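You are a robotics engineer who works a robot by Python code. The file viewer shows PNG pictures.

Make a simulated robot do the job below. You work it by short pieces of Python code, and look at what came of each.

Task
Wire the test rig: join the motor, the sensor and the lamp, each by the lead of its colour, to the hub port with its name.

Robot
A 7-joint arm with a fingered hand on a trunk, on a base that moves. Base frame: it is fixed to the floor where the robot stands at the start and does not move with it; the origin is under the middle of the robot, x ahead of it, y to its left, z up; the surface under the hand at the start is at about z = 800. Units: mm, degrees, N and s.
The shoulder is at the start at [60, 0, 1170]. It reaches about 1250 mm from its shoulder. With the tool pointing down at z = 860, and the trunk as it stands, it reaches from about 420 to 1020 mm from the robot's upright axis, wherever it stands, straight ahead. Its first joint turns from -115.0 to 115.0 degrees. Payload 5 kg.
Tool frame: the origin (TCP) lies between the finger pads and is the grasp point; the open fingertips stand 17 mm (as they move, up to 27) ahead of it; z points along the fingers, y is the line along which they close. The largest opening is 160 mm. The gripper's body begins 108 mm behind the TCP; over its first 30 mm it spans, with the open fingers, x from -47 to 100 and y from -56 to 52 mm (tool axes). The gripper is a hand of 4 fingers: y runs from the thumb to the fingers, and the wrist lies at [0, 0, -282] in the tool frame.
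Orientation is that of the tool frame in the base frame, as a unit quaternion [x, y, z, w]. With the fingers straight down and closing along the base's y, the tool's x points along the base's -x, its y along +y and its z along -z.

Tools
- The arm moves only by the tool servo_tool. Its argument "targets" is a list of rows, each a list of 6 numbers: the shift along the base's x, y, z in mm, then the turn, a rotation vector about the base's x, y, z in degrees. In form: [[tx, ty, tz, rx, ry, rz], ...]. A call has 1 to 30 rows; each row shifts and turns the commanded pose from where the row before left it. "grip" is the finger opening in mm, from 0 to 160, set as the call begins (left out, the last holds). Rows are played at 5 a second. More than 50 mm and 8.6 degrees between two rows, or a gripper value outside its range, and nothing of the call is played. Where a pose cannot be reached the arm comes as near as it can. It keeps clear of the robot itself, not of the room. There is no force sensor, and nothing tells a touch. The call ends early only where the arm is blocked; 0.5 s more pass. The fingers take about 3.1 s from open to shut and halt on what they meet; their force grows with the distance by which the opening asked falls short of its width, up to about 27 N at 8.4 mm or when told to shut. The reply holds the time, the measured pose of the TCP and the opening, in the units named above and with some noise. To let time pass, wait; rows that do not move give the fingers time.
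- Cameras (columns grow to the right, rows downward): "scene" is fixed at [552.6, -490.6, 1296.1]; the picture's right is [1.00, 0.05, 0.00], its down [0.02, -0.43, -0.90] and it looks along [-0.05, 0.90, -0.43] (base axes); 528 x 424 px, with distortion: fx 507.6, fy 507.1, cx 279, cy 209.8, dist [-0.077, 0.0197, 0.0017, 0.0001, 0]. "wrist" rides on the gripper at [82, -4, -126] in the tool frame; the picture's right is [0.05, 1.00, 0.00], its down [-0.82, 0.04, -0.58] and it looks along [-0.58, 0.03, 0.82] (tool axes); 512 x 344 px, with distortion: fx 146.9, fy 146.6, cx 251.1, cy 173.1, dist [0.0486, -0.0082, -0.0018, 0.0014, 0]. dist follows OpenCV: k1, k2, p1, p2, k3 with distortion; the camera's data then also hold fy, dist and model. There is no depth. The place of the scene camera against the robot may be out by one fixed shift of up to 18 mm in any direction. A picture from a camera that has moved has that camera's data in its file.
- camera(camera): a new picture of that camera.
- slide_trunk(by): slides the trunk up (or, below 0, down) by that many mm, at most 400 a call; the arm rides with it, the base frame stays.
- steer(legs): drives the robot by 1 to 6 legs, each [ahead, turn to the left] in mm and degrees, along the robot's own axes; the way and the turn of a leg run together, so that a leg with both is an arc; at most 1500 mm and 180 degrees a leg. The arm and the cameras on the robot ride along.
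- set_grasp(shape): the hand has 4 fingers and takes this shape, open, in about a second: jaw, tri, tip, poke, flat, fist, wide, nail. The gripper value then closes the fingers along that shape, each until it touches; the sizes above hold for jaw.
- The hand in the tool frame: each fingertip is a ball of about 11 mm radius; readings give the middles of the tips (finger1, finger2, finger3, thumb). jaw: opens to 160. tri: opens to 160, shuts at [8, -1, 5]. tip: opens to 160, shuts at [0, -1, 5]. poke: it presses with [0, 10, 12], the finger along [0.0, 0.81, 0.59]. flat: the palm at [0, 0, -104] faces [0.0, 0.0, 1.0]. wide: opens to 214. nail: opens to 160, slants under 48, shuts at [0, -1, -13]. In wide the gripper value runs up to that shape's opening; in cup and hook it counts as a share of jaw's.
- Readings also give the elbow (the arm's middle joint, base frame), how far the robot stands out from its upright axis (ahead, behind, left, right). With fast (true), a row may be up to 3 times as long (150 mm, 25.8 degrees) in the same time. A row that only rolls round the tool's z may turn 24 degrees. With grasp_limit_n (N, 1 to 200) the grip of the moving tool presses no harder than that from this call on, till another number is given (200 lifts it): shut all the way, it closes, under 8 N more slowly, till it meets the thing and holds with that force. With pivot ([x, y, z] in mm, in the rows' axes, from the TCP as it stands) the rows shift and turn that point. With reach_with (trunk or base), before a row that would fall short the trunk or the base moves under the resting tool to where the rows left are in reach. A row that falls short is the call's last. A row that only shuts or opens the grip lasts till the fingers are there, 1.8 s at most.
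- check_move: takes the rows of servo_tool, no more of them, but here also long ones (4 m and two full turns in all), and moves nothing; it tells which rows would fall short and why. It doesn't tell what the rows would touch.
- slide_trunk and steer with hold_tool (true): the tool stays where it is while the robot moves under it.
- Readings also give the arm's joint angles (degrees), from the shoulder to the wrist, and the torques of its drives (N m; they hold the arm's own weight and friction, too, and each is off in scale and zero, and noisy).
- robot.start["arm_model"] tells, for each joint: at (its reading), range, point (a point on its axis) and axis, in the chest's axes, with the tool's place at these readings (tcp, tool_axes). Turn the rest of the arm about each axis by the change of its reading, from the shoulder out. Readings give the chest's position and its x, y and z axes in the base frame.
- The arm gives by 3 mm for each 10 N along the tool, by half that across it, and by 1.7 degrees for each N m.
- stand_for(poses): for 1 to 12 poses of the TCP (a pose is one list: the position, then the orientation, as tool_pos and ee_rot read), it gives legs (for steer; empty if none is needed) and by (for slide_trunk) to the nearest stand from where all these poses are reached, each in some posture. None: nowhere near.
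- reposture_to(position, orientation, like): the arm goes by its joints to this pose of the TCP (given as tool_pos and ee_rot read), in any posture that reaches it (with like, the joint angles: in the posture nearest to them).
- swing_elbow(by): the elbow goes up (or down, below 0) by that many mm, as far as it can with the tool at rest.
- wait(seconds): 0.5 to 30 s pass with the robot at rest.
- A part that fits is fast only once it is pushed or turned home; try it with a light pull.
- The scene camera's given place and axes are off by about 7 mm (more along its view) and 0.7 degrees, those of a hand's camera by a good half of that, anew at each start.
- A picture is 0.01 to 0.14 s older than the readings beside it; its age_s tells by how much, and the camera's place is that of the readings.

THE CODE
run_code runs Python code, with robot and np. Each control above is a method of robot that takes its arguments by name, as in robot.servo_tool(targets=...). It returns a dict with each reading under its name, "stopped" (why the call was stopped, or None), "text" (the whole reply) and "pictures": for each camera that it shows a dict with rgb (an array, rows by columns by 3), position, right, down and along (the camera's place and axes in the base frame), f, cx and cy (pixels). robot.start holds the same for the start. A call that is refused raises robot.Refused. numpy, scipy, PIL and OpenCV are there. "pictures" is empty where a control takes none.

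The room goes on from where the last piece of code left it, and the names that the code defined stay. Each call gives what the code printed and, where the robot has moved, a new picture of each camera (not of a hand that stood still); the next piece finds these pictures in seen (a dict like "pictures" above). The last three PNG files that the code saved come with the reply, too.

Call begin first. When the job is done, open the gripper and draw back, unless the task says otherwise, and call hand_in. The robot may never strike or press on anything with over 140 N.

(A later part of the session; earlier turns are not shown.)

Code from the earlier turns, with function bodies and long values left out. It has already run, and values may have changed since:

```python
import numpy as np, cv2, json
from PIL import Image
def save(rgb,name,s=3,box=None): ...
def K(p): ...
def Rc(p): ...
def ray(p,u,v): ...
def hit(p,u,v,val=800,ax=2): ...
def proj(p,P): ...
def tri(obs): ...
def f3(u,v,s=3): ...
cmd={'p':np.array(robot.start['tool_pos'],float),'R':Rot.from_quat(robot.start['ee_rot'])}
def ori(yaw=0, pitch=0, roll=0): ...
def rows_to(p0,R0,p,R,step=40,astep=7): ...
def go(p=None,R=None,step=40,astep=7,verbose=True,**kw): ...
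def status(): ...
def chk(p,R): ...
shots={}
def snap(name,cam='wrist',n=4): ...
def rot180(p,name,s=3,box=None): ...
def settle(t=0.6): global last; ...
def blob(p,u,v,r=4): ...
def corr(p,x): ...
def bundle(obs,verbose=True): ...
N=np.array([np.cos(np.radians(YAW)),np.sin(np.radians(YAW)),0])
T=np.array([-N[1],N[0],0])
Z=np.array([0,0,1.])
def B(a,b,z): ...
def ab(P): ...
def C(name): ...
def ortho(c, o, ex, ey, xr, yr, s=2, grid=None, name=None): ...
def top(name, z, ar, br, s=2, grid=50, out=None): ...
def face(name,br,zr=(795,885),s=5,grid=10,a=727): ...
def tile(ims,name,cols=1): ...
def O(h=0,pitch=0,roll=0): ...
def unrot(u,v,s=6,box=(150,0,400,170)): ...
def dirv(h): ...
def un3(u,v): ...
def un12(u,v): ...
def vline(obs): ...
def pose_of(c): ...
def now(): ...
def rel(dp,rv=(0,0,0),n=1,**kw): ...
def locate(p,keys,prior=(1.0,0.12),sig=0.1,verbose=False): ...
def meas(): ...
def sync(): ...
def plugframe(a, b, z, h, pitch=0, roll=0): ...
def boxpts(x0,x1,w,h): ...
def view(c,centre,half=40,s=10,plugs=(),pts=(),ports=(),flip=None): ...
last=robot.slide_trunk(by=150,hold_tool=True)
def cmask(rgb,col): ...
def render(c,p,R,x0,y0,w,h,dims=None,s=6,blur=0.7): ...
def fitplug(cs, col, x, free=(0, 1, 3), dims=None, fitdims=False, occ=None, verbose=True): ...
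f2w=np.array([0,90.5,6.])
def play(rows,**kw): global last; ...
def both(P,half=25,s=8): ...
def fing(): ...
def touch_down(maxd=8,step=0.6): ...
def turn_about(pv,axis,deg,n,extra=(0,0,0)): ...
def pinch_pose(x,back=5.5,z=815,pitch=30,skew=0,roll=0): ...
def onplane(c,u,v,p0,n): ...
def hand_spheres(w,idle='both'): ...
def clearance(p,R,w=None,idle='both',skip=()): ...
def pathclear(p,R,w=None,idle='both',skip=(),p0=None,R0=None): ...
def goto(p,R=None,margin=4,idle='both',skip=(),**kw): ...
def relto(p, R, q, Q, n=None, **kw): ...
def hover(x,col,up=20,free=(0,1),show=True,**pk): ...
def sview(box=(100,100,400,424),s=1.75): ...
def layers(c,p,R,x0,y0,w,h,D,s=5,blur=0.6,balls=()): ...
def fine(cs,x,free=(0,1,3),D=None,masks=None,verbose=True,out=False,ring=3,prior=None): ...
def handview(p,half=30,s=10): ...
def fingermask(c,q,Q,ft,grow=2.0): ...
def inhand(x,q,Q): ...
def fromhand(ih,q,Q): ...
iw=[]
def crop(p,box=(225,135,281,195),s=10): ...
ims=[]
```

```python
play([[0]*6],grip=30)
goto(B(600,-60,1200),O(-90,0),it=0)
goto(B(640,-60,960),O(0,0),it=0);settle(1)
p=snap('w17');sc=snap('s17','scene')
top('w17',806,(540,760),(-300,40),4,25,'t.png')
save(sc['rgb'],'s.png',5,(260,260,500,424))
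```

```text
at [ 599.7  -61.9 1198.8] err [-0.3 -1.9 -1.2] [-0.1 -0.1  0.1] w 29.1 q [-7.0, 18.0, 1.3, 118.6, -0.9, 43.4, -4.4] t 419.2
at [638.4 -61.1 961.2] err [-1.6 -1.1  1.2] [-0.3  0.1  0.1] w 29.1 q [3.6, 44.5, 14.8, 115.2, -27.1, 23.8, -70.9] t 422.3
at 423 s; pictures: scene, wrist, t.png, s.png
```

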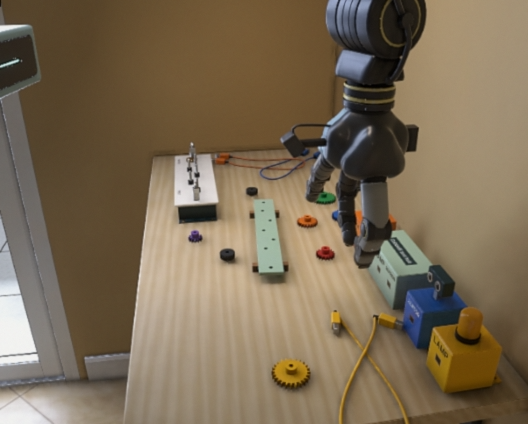

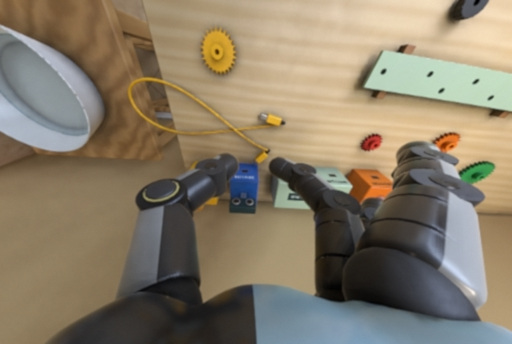

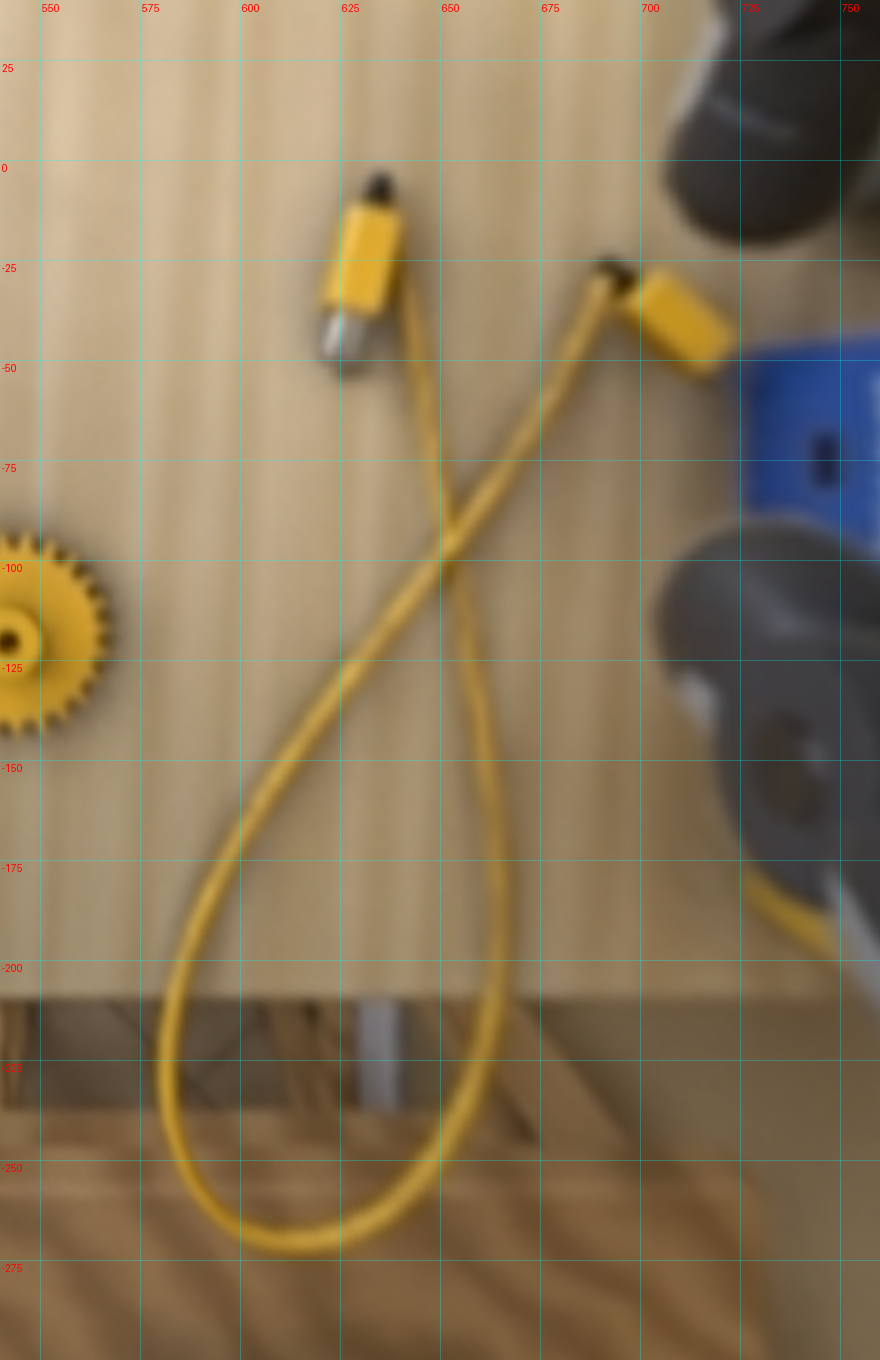

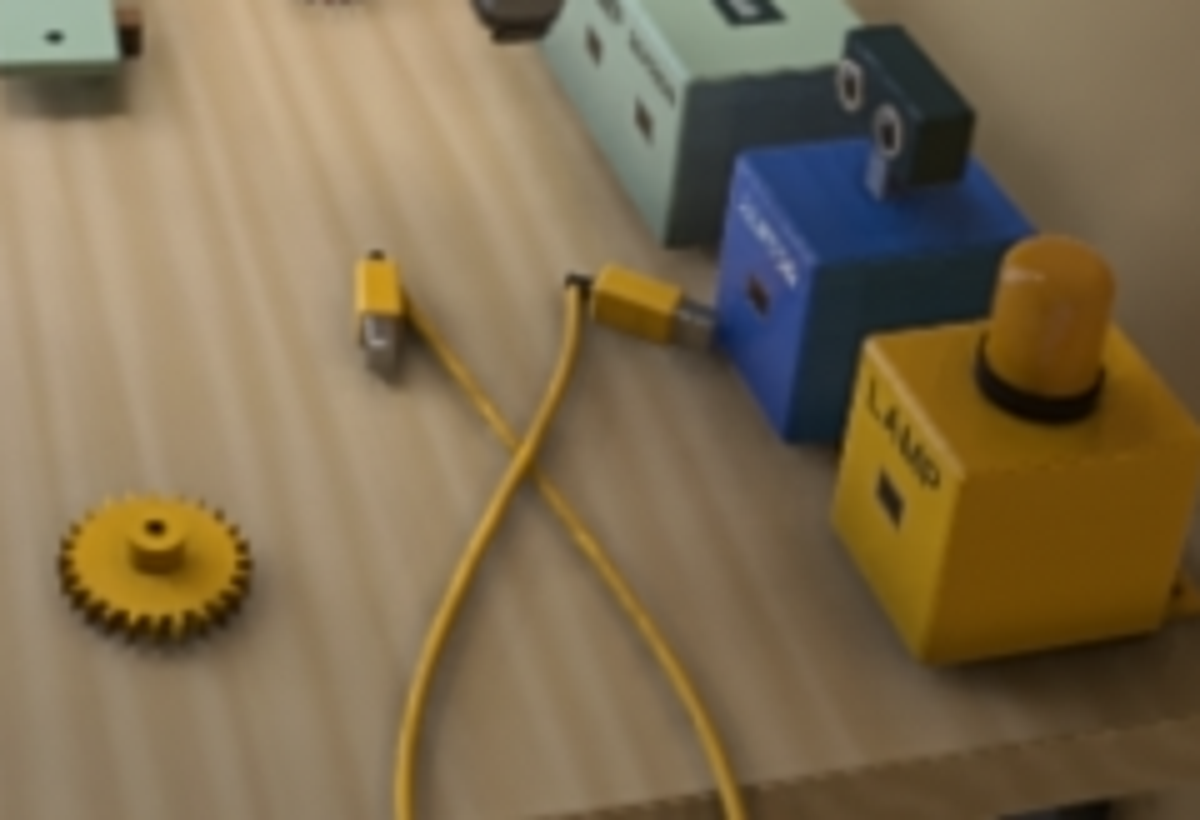

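```python
xa=fine([C('w17')],(630,-24,808.8,-100,0,90));xa_s=fine([C('s17')],xa)
def swipe_setup(x,side,hand,off=-0.5,skip=()):
    # side: +1 tips toward the plug's left ; hand: +1 puts the hand's heading at the plug's left
    l=dirv(x[3]+90)*side;R=O(x[3]+90*hand,0)
    tgt=B(x[0],x[1],824.5)+l*off
    return tgt-R.apply(f2w),R,l
play([[0]*6],grip=160);settle(1.5)
P,R,l=swipe_setup(xa,-1,+1)
goto(P+60*Z,R,it=0,idle='out');goto(P+22*Z,R,it=0,idle='out');settle(0.5)
p=snap('tmp');c=C(p);q,Q=pose_of(p);xa=fine([c],xa,free=(0,1),masks=[fingermask(c,q,Q,last['fingertips'])])
tile([view(c,B(*xa[:3]),plugs=[plugframe(*xa)]),view(C(snap('tmps','scene')),B(*xa[:3]),plugs=[plugframe(*xa)])],'v.png',2)
```

```text
fine [ 628.8  -26.3  808.8 -106.3    0.    90.    25.    15.    12.    12.5   12.     8.     9.5] cost/px 0.31
fine [ 628.7  -26.9  808.8 -105.2    0.    90.    25.    15.    12.    12.5   12.     8.     9.5] cost/px 0.41
at [ 604.2 -112.   889.8] err [ 0.3  1.3 -0.7] [ 0.3 -0.  -0.1] w 159.8 q [4.0, 50.3, 7.8, 117.1, -24.2, 14.1, -62.0] t 428.5
at [ 605.5 -114.   853.2] err [ 1.6 -0.6  0.7] [-0.3  0.  -0. ] w 159.8 q [2.1, 54.3, 5.7, 115.4, -25.0, 11.6, -61.0] t 429.4
fine [ 627.   -28.7  808.8 -106.3    0.    90.    25.    15.    12.    12.5   12.     8.     9.5] cost/px 0.50
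at 430 s; pictures: scene, wrist, v.png
```

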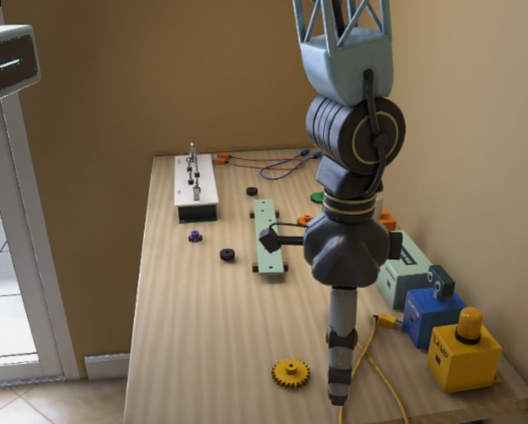

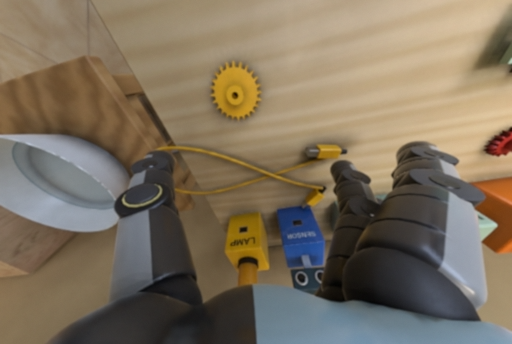

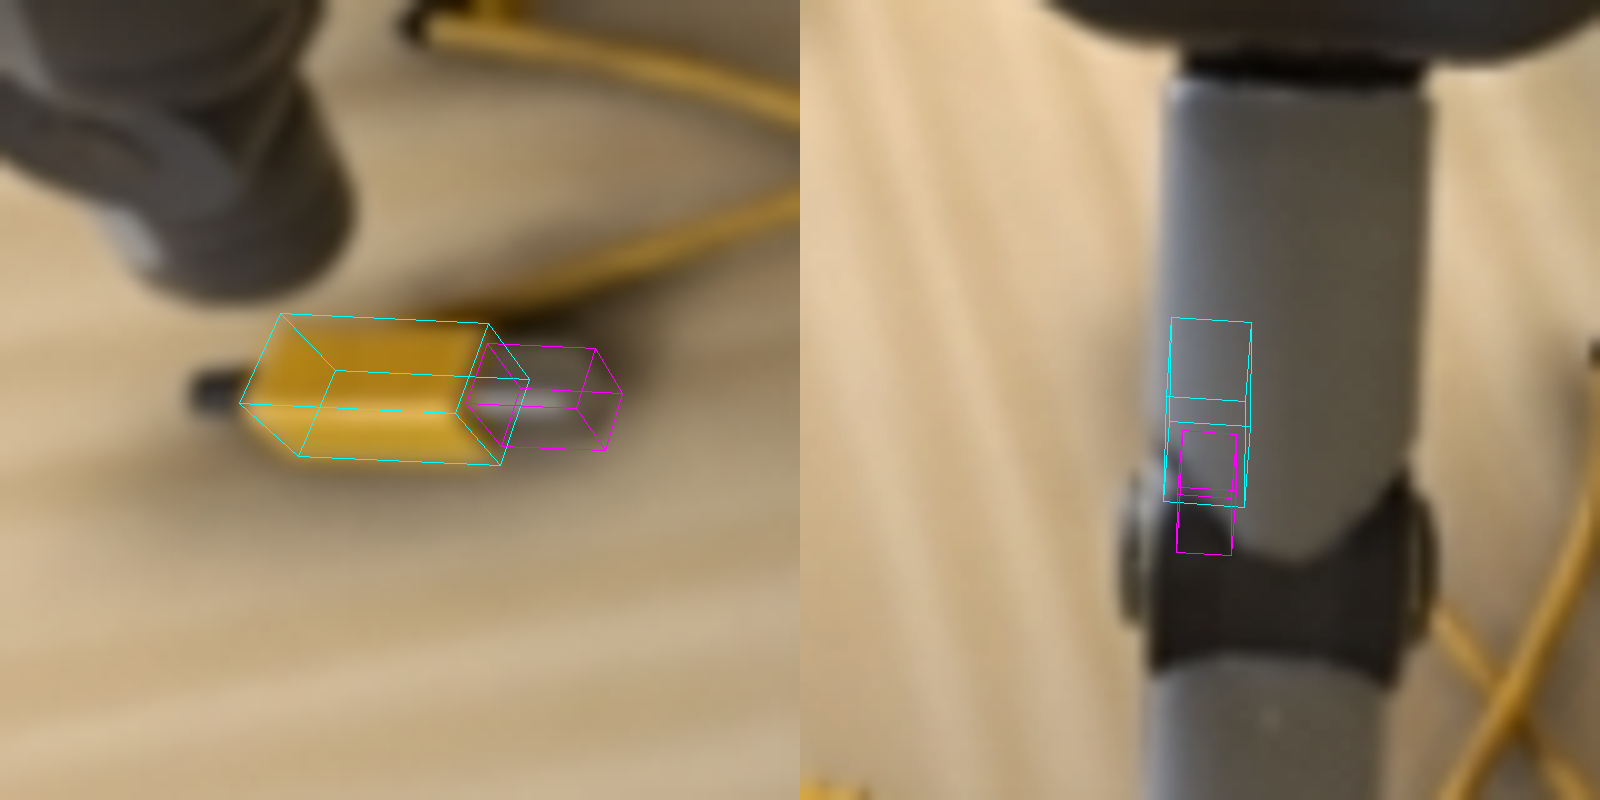

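```python
P,R,l=swipe_setup(xa,-1,+1,off=-1.5);zt=meas()[0][2]
relto(P+2.5*Z,R,np.array([q[0],q[1],zt]),Q);settle(0.5)
print(touch_down(6,0.8));A=B(*xa[:3])
ims=[view(C(snap('tmp',n=2)),A,half=25,s=10)]
play([list(v)+[0,0,0] for v in [-2*Z,l*7-0.3*Z,l*7-1*Z,l*7-2*Z,l*4+6*Z,15*Z]]);settle(0.5)
ims.append(view(C(snap('tmp',n=2)),A,half=25,s=10))
goto(cmd['p']+40*Z-N*40,it=0,idle='out');ims.append(view(C(snap('tmps','scene',n=2)),A,half=25,s=10))
tile(ims,'v.png',3)
```

```text
[ 604.  -114.5  833. ] (159.8, (0.3, 90.9, 5.8), (-0.3, -92.5, 3.9)) [-4.15, -0.11, -0.05, -0.17]
   [ 603.9 -114.6  833.1] (159.8, (0.3, 90.9, 5.8), (-0.3, -92.5, 3.9)) [-2.21, -0.07, -0.15, -0.25]
   [ 604.5 -114.3  832. ] (159.8, (0.3, 90.9, 5.8), (-0.3, -92.5, 3.9)) [-3.22, 0.07, -0.13, -0.11]
   [ 604.4 -114.   830. ] (159.8, (0.3, 90.9, 5.8), (-0.3, -92.5, 3.9)) [-2.74, -0.01, -0.13, -0.25]
   [ 603.4 -113.4  829.5] (159.8, (0.3, 90.9, 5.8), (-0.3, -92.5, 3.9)) [-2.33, -0.04, -0.12, -0.34]
   [ 603.3 -114.7  829.1] (159.7, (0.3, 90.9, 5.8), (-0.3, -92.5, 3.9)) [-3.58, -0.05, 0.05, -0.24]
True
at [ 538.8 -108.9  884.6] err [-0.3  0.1  0.7] [ 0.2 -0.2 -0.1] w 159.4 q [1.4, 48.6, 3.6, 126.1, -25.9, 5.7, -60.0] t 437.1
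at 437 s; pictures: scene, wrist, v.png
```

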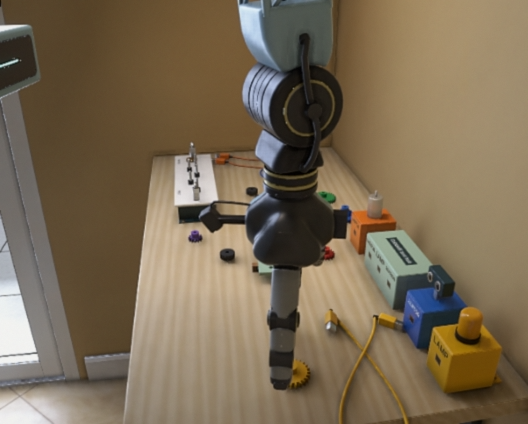

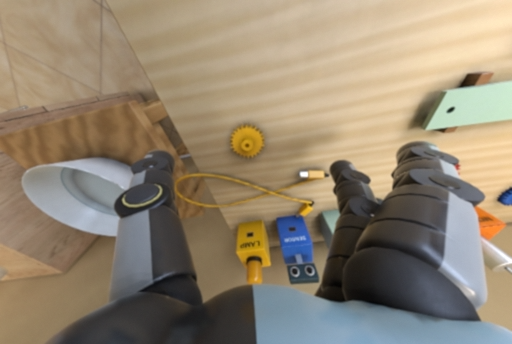

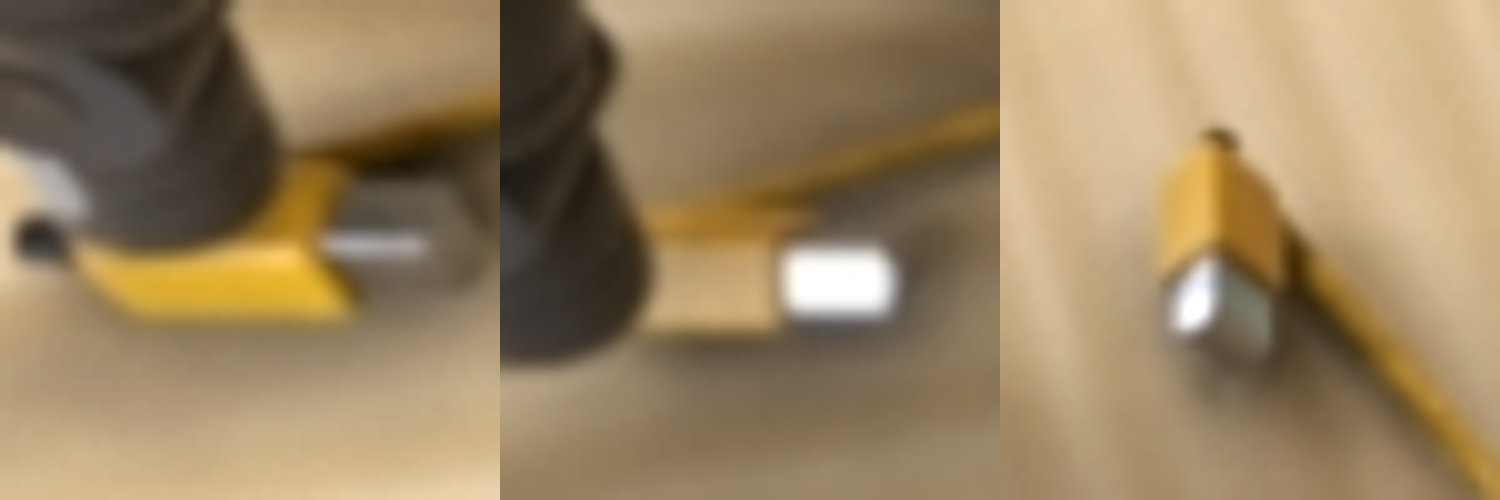

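```python
P,R,l=swipe_setup(xa,-1,+1,off=-12)
goto(P+25*Z,R,it=0,idle='out');sync();rel([0,0,829-cmd['p'][2]],n=3)
play([list(v)+[0,0,0] for v in [l*10,l*10,l*8-1.5*Z,l*6-1*Z,l*4+6*Z,15*Z]]);settle(0.5)
ims=[view(C(snap('tmp',n=2)),A,half=25,s=10)]
goto(cmd['p']+40*Z-N*30,it=0,idle='out');ims.append(view(C(snap('tmps','scene',n=2)),A,half=25,s=10))
tile(ims,'v.png',2)
```

```text
at [ 613.4 -118.2  854.8] err [ 0.2  0.8 -0.7] [0.1 0.2 0.3] w 159.4 q [3.8, 54.6, 7.2, 114.0, -26.0, 13.2, -61.3] t 438.2
at [ 545.5 -106.9  887. ] err [-1.5  0.6 -0.5] [ 0.1 -0.3  0.2] w 159.7 q [1.9, 48.5, 4.4, 125.2, -26.9, 7.0, -59.4] t 442.4
at 442 s; pictures: scene, wrist, v.png
```

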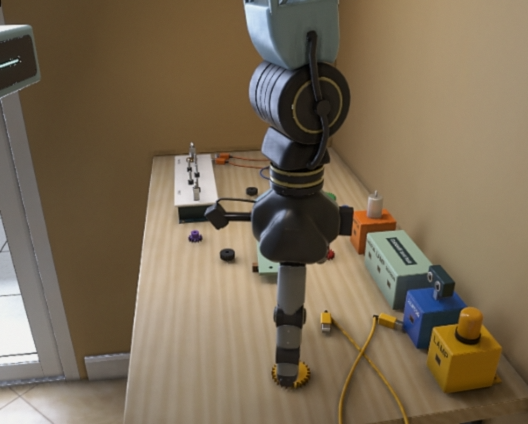

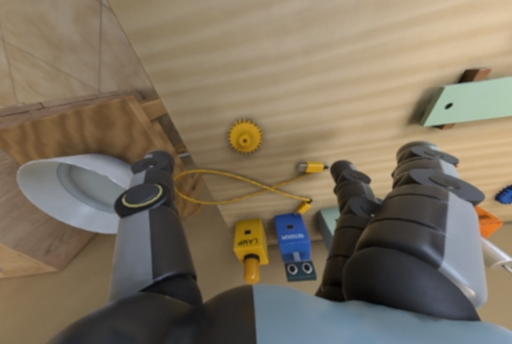

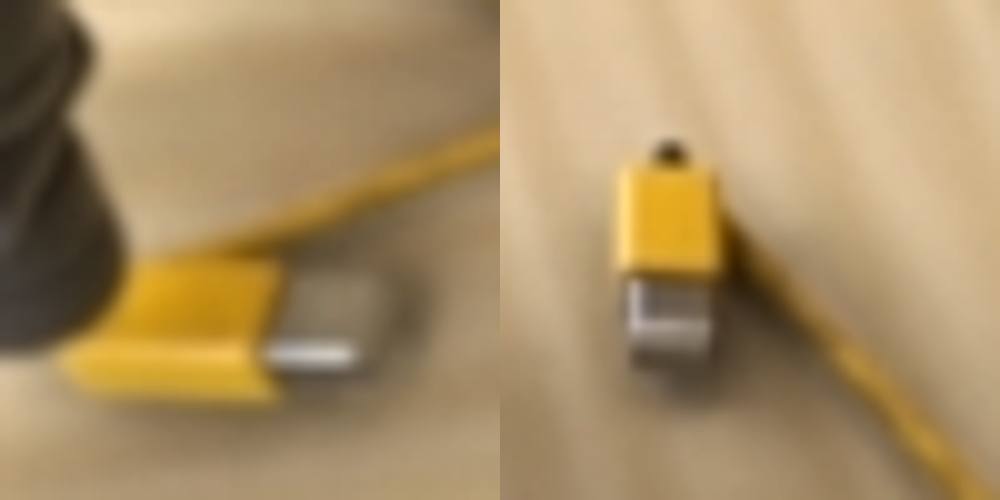

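```python
xa=fine([C(snap('tmps','scene'))],(614,-23,807.3,-100,0,0));xw=fine([C(snap('tmp'))],xa)
xa=(xa+xw)/2;A=B(*xa[:3])
R=O(-10,0);tgt=B(xa[0],xa[1],821.5);P=tgt-R.apply(f2w)
goto(P+20*Z,R,it=1,tol=1,idle='out');rel([0,0,-17.5],n=3);settle(0.5)
print(touch_down(6,0.8));rel([0,0,-1.5]);sync()
ball=cmd['p']+cmd['R'].apply(f2w)
turn_about(ball,Z,35,8,extra=-N*35+T*10)
rel([0,0,40],n=4);goto(cmd['p']+50*Z,it=0,idle='out');settle(0.5)
snap('tmp');top('tmp',808,(520,760),(-150,80),4,25,'t.png')
```

```text
fine [ 614.8  -19.1  807.3 -102.6    0.     0.    25.    15.    12.    12.5   12.     8.     9.5] cost/px 0.59
fine [ 612.6  -23.1  807.3 -105.9    0.     0.    25.    15.    12.    12.5   12.     8.     9.5] cost/px 0.39
at [ 598.5 -110.5  848.8] err [ 0.5 -0.3  1.3] [ 0.2 -0.   0.4] w 159.7 q [2.9, 54.7, 6.6, 116.2, -29.8, 10.6, -63.2] t 445.1
   [ 597.4 -112.7  831.2] (159.7, (-0.5, 91.0, 5.7), (-0.3, -92.5, 3.9)) [-2.67, 0.0, -0.23, -0.01]
   [ 597.9 -111.1  831.3] (159.7, (-0.5, 91.0, 5.7), (-0.3, -92.5, 3.9)) [-3.2, 0.16, -0.22, 0.13]
   [ 597.9 -111.7  828.8] (159.7, (-0.5, 91.0, 5.7), (-0.3, -92.5, 3.9)) [-3.84, 0.04, -0.01, -0.09]
   [ 597.  -112.7  829.2] (159.7, (-0.5, 91.0, 5.7), (-0.3, -92.5, 3.9)) [-3.29, 0.07, 0.12, -0.08]
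   [ 597.5 -111.8  828.1] (159.7, (-0.5, 91.0, 5.7), (-0.3, -92.5, 3.9)) [-2.5, -0.05, 0.09, -0.15]
   [ 596.6 -111.8  828. ] (159.7, (-0.5, 91.0, 5.7), (-0.3, -92.5, 3.9)) [-2.19, -0.32, -0.04, -0.16]
   [ 597.  -112.8  827.3] (159.6, (-0.5, 91.0, 5.7), (-0.3, -92.5, 3.9)) [-4.06, 0.06, -0.17, -0.05]
True
at [ 615.8 -103.7  915.7] err [ 0.5  0.8 -0.9] [-0.1 -0.1  0.3] w 160.2 q [11.5, 49.4, 18.1, 116.5, -40.8, 20.6, -89.3] t 455.5
at 456 s; pictures: scene, wrist, t.png
```

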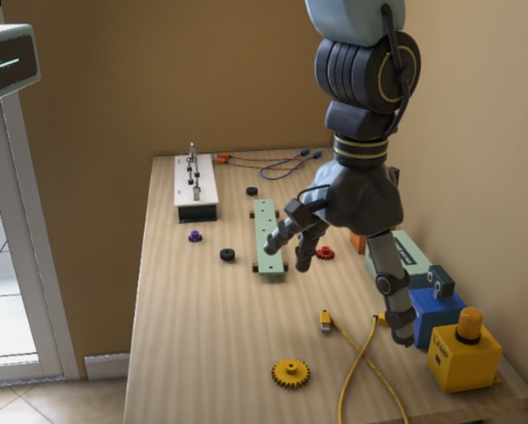

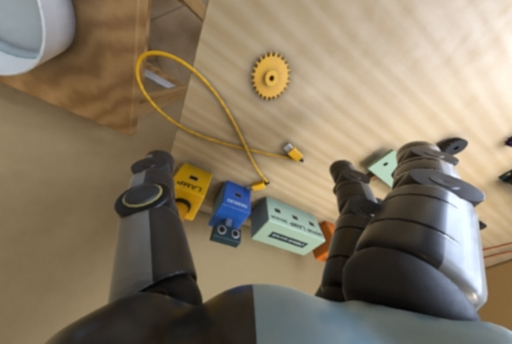

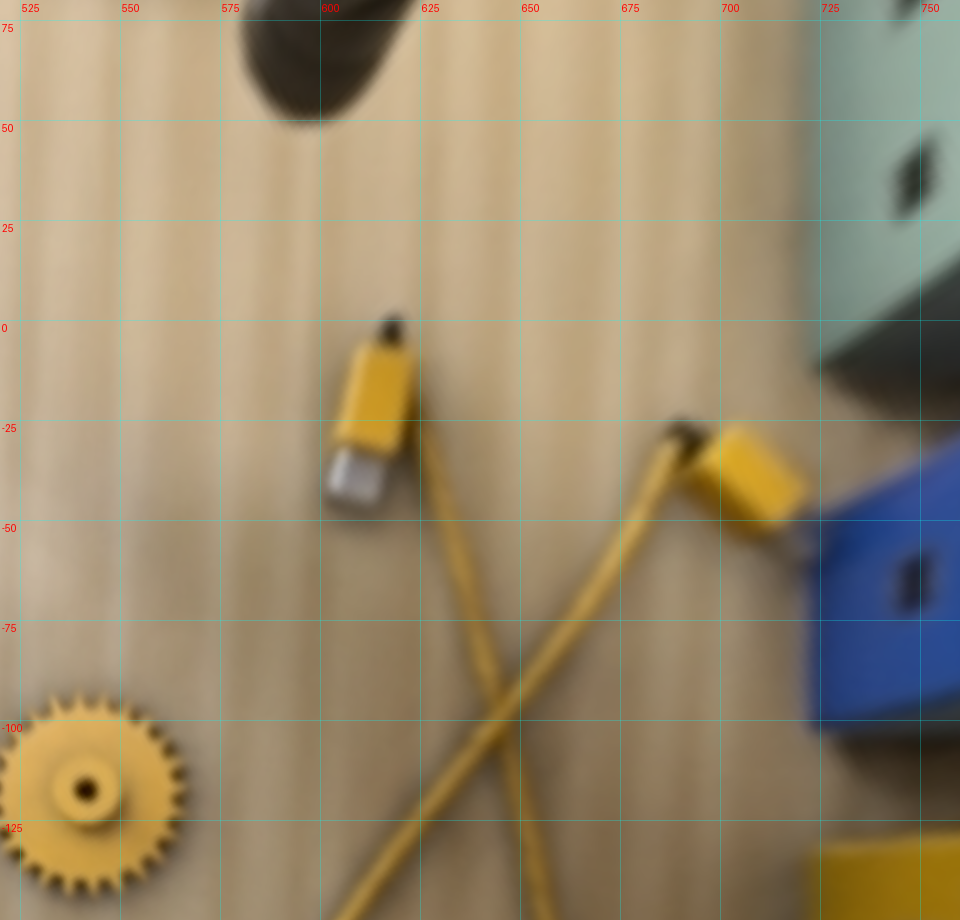

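```python
play([[0]*6],grip=28);settle(1.5)
xa=fine([C('tmp')],(613,-20,807.3,-104,0,0))
pk=dict(back=0,z=814,pitch=0,skew=180)
P,R=pinch_pose(xa,**pk)
goto(B(600,-20,900),O(50,0),it=0,idle='out')
goto(P+18*Z,R,it=0,idle='out');settle(0.5)
p=snap('tmp');c=C(p);q,Q=pose_of(p);xa=fine([c],xa,free=(0,1),masks=[fingermask(c,q,Q,last['fingertips'])])
P,R=pinch_pose(xa,**pk);zt=meas()[0][2]
relto(P+2*Z,R,np.array([q[0],q[1],zt]),Q);settle(0.5)
print(touch_down(6,0.8));print(last['elbow'])
p=snap('pre')
tile([view(C(p),B(*xa[:3]),plugs=[plugframe(*xa)]),view(C(snap('tmps','scene')),B(*xa[:3]),plugs=[plugframe(*xa)])],'v.png',2)
```

```text
fine [ 613.1  -21.9  807.3 -102.1    0.     0.    25.    15.    12.    12.5   12.     8.     9.5] cost/px 0.53
at [596.5 -20.6 900.6] err [-3.5 -0.6  0.6] [-0.3  0.  -0. ] w 26.8 q [2.8, 49.9, 17.8, 119.9, -50.6, 17.9, -94.9] t 462.2
at [615.  -21.7 838.2] err [2.4 0.1 1.2] [ 0.5  0.2 -0. ] w 26.8 q [5.0, 58.6, 19.8, 114.4, -62.4, 18.5, -114.1] t 463.4
fine [ 614.8  -21.3  807.3 -102.1    0.     0.    25.    15.    12.    12.5   12.     8.     9.5] cost/px 0.52
   [613.7 -22.2 819.3] (26.8, (-0.4, 23.7, 7.1), (-1.0, -26.5, 3.7)) [-2.55, 0.19, 0.19, -0.14]
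   [613.5 -22.5 819.2] (26.9, (-0.4, 23.7, 7.1), (-1.0, -26.5, 3.7)) [-0.29, -0.02, 0.33, -0.05]
True
[513.0, -7.8, 1533.3]
at 466 s; pictures: scene, wrist, v.png
```

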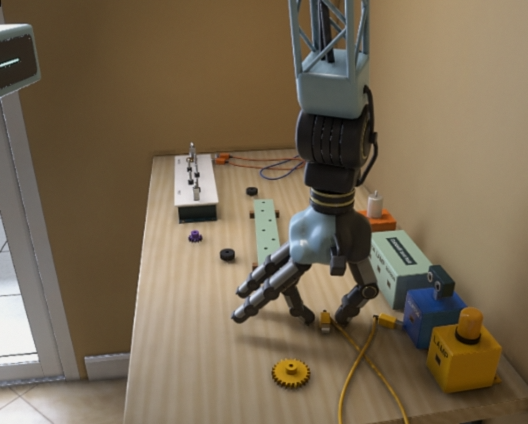

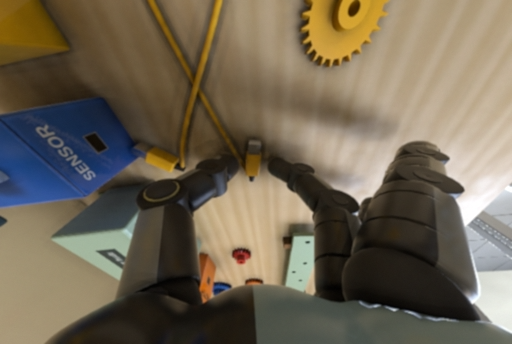

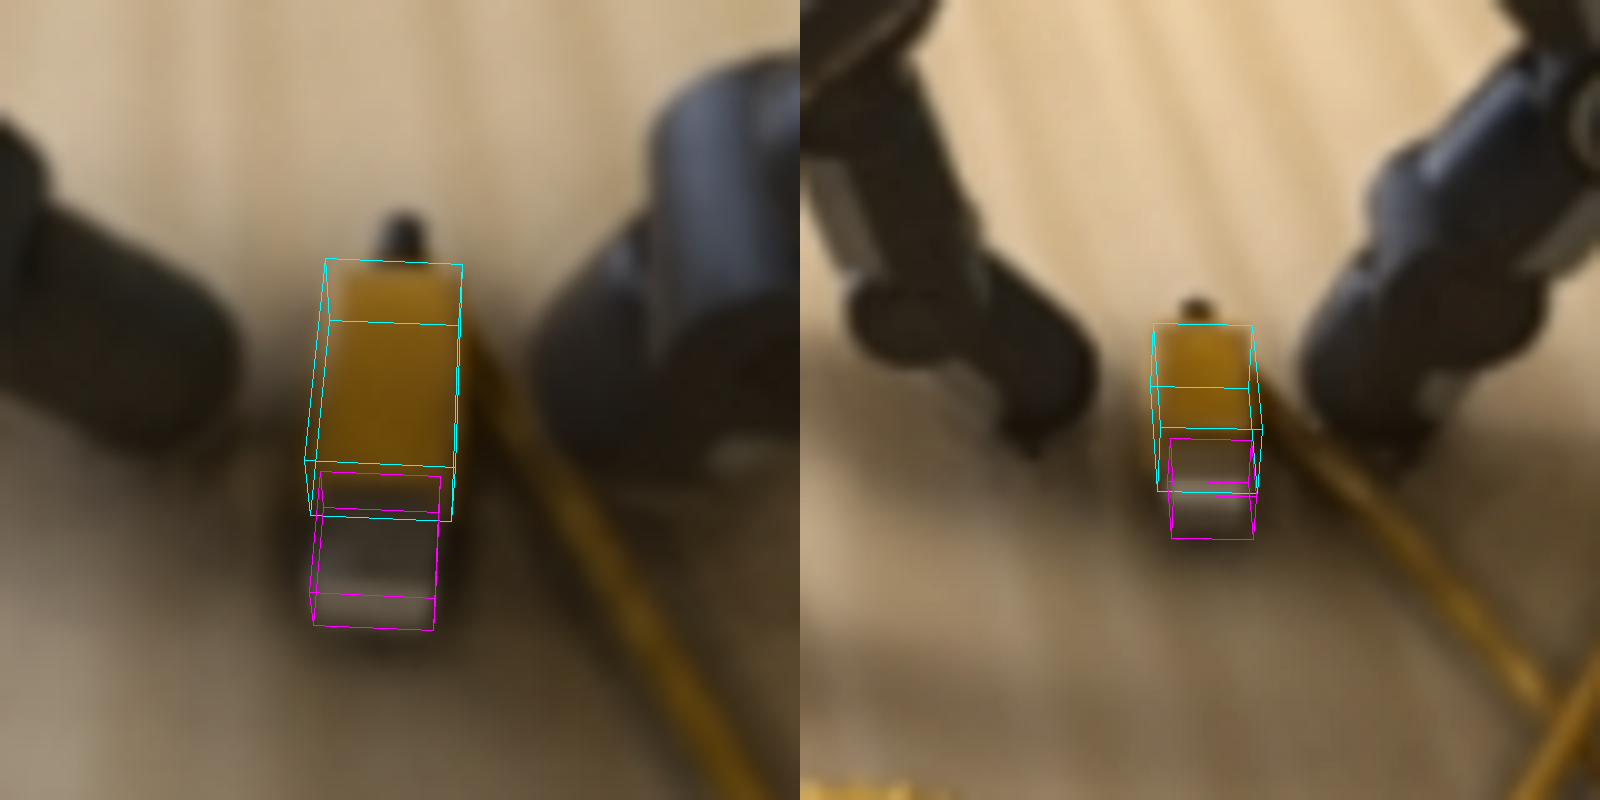

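```python
rel([0,0,-1.5]);print(ab(meas()[0]),fing())
play([[0]*6],grip=0,grasp_limit_n=8);settle(1.2);print(ab(meas()[0]),last['fingertips'],last['width'])
i1=[crop(snap('tmp'),s=7)];i2=[view(C(snap('tmps','scene')),cmd['p'],half=28,s=7)]
rel([0,0,30],n=4)
for i in range(3):
    settle(0.5 if i==0 else 25);print(last['fingertips'],last['width'])
    i1.append(crop(snap('cr%d'%i,n=6),s=7));i2.append(view(C(snap('crs%d'%i,'scene',n=6)),cmd['p'],half=28,s=7))
tile(i1+i2,'v.png',4)
```

```text
[613.9 -22.6 819. ] (27.3, (0.1, 25.1, 6.9), (-1.0, -26.5, 3.7))
[615.  -21.7 818.7] [[30.4, 107.9, -2.3], [0.2, 14.0, 5.5], [-30.5, 106.0, -0.9], [-0.1, -20.1, 3.8]] 9.1
[[29.9, 101.1, 2.2], [0.2, 14.0, 5.5], [-29.4, 94.9, 4.7], [-0.2, -19.0, 4.7]] 8.8
[[29.9, 101.1, 2.2], [0.2, 14.0, 5.5], [-29.4, 94.9, 4.7], [-0.2, -19.0, 4.7]] 8.8
[[29.9, 101.1, 2.2], [0.2, 14.0, 5.5], [-29.4, 94.9, 4.7], [-0.2, -19.0, 4.7]] 8.8
at 521 s; pictures: scene, wrist, v.png
```

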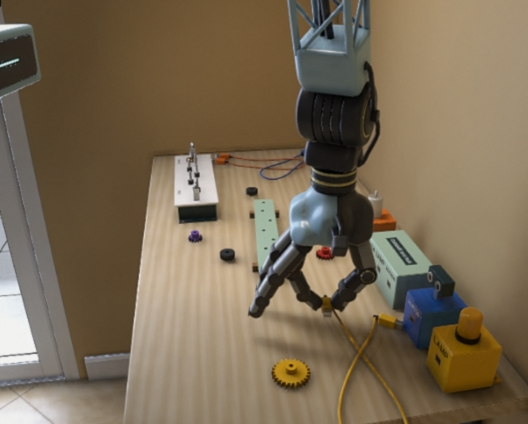

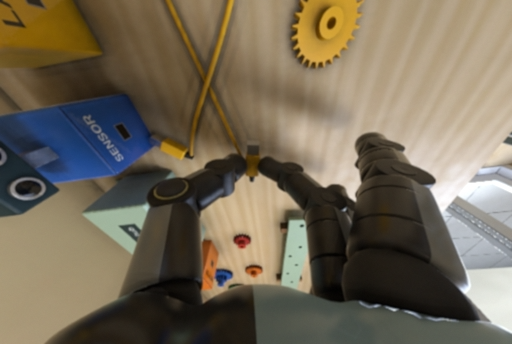

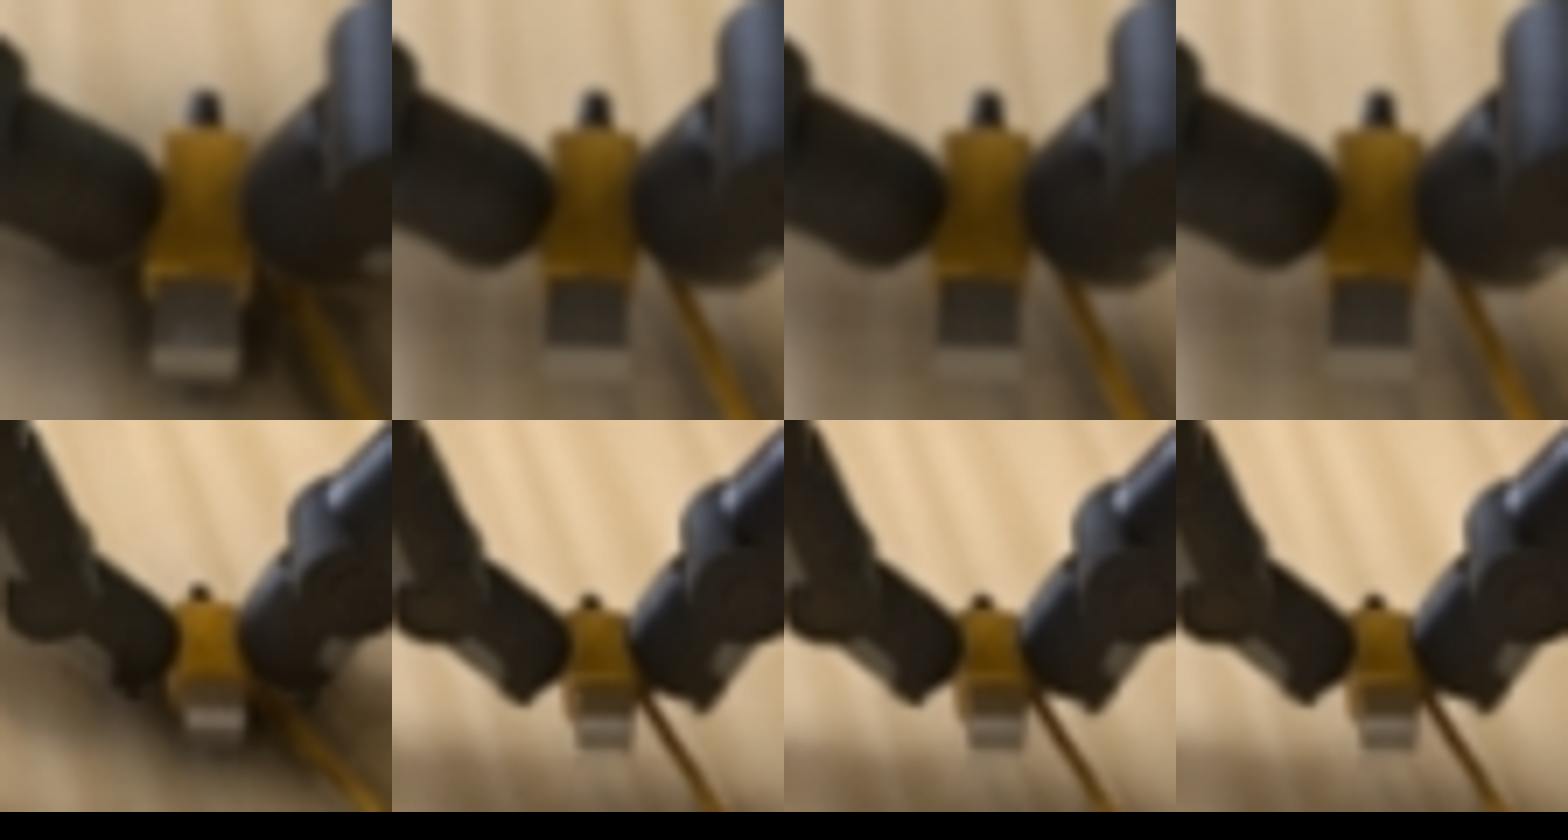

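```python
i1=[];i2=[]
for P,h in [(B(620,0,950),75),(B(620,0,1070),70),(B(620,-10,1200),60),(B(610,-10,1330),60)]:
    goto(P,O(h,0),it=0,step=15,astep=3);settle(0.5);i1.append(crop(snap('tmp',n=2),s=7));i2.append(sview((200,100,520,424),1.22))
tile(i1+i2,'v.png',4)
```

```text
at [621.3   0.2 951.1] err [1.3 0.2 1.1] [-0.3 -0.3  0.1] w 8.8 q [9.7, 48.1, 29.4, 118.2, -53.2, 27.5, -117.5] t 522.6
at [ 619.5   -0.5 1070.3] err [-0.5 -0.5  0.3] [0.  0.1 0. ] w 8.8 q [18.2, 37.9, 40.3, 119.1, -40.6, 37.5, -123.3] t 525.2
at [ 622.    -8.  1200.1] err [2.  2.  0.1] [ 0.  -0.3 -0.3] w 8.8 q [25.8, 26.7, 48.4, 116.0, -26.8, 48.5, -125.0] t 528.1
at [ 609.7  -11.2 1329.7] err [-0.3 -1.2 -0.3] [0.1 0.3 0.3] w 8.8 q [34.0, 16.5, 55.5, 110.0, -15.3, 61.5, -135.4] t 531.1
at 532 s; pictures: scene, wrist, v.png
```

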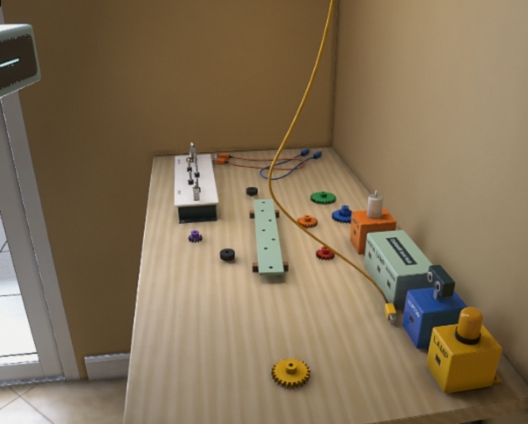

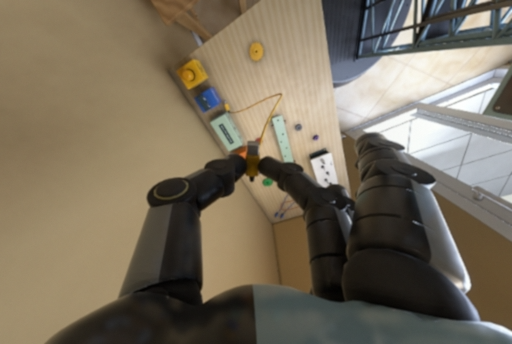

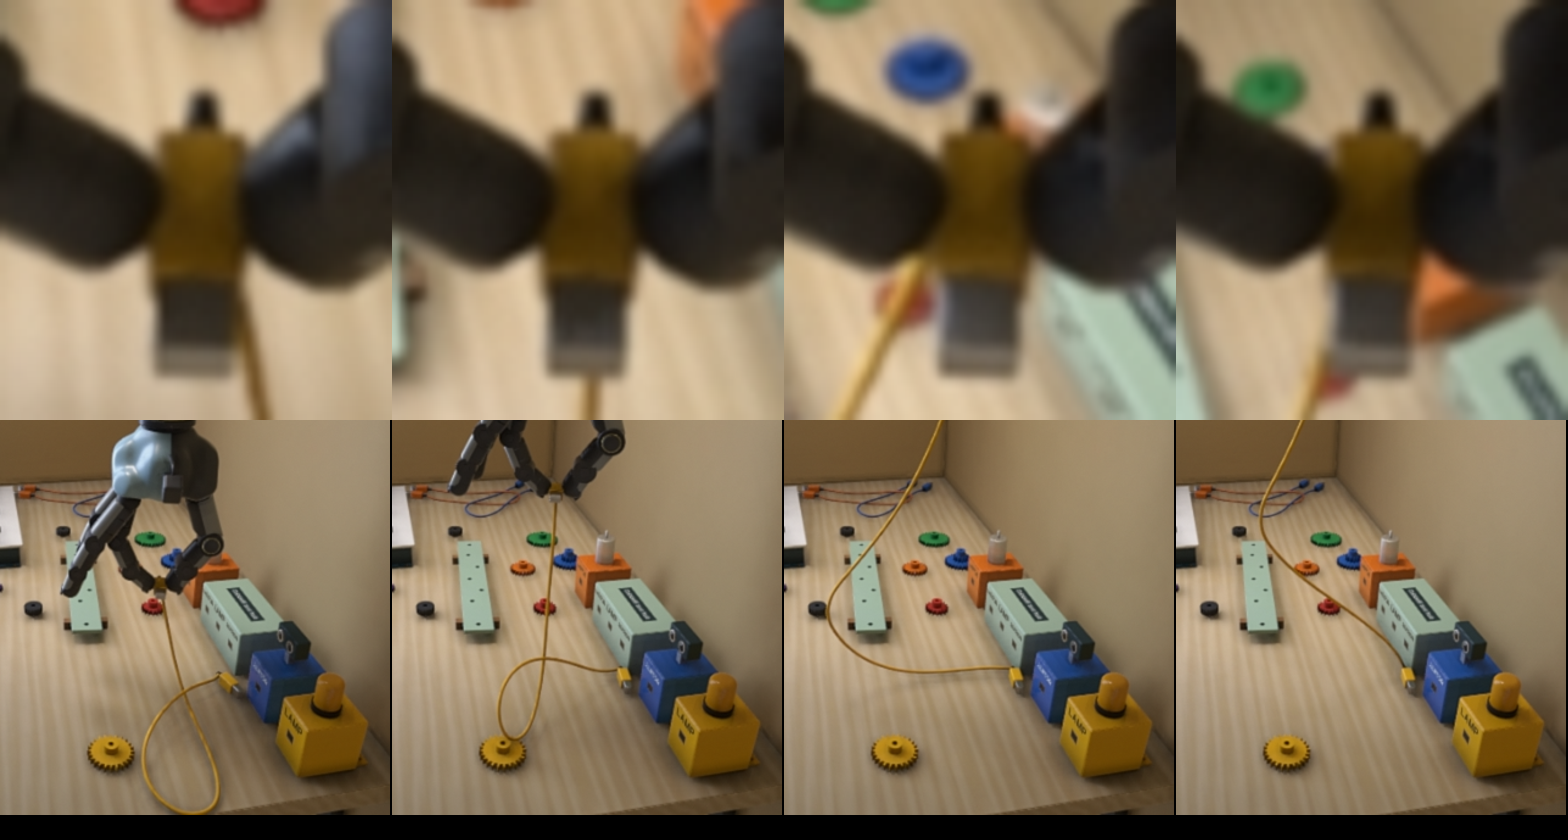

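```python
i1=[];i2=[]
for P,h in [(B(660,-40,1400),60),(B(660,-40,1465),60),(B(650,-15,1468),60)]:
    goto(P,O(h,0),it=0,step=10,astep=3);settle(1.0);i1.append(crop(snap('tmp',n=2),s=7));i2.append(sview((200,100,520,424),1.6))
tile(i2+i1,'v.png',3);save(shots['tmp']['rgb'],'w.png',4,(156,0,356,200))
```

```text
at [ 660.1  -39.5 1399.9] err [ 0.1  0.5 -0.1] [-0.  -0.3 -0.2] w 8.8 q [32.7, 19.4, 54.3, 97.4, -16.5, 71.5, -137.5] t 534.3
at [ 659.7  -41.6 1462.2] err [-0.3 -1.6 -2.8] [0.  0.2 0.3] w 8.8 q [32.9, 17.8, 55.0, 90.9, -14.6, 79.2, -139.6] t 537.5
at [ 650.9  -16.2 1469.4] err [ 0.9 -1.2  1.4] [0.1 0.  0. ] w 8.8 q [32.1, 16.0, 55.7, 91.9, -13.4, 79.1, -137.9] t 540.0
at 541 s; pictures: scene, wrist, v.png, w.png
```

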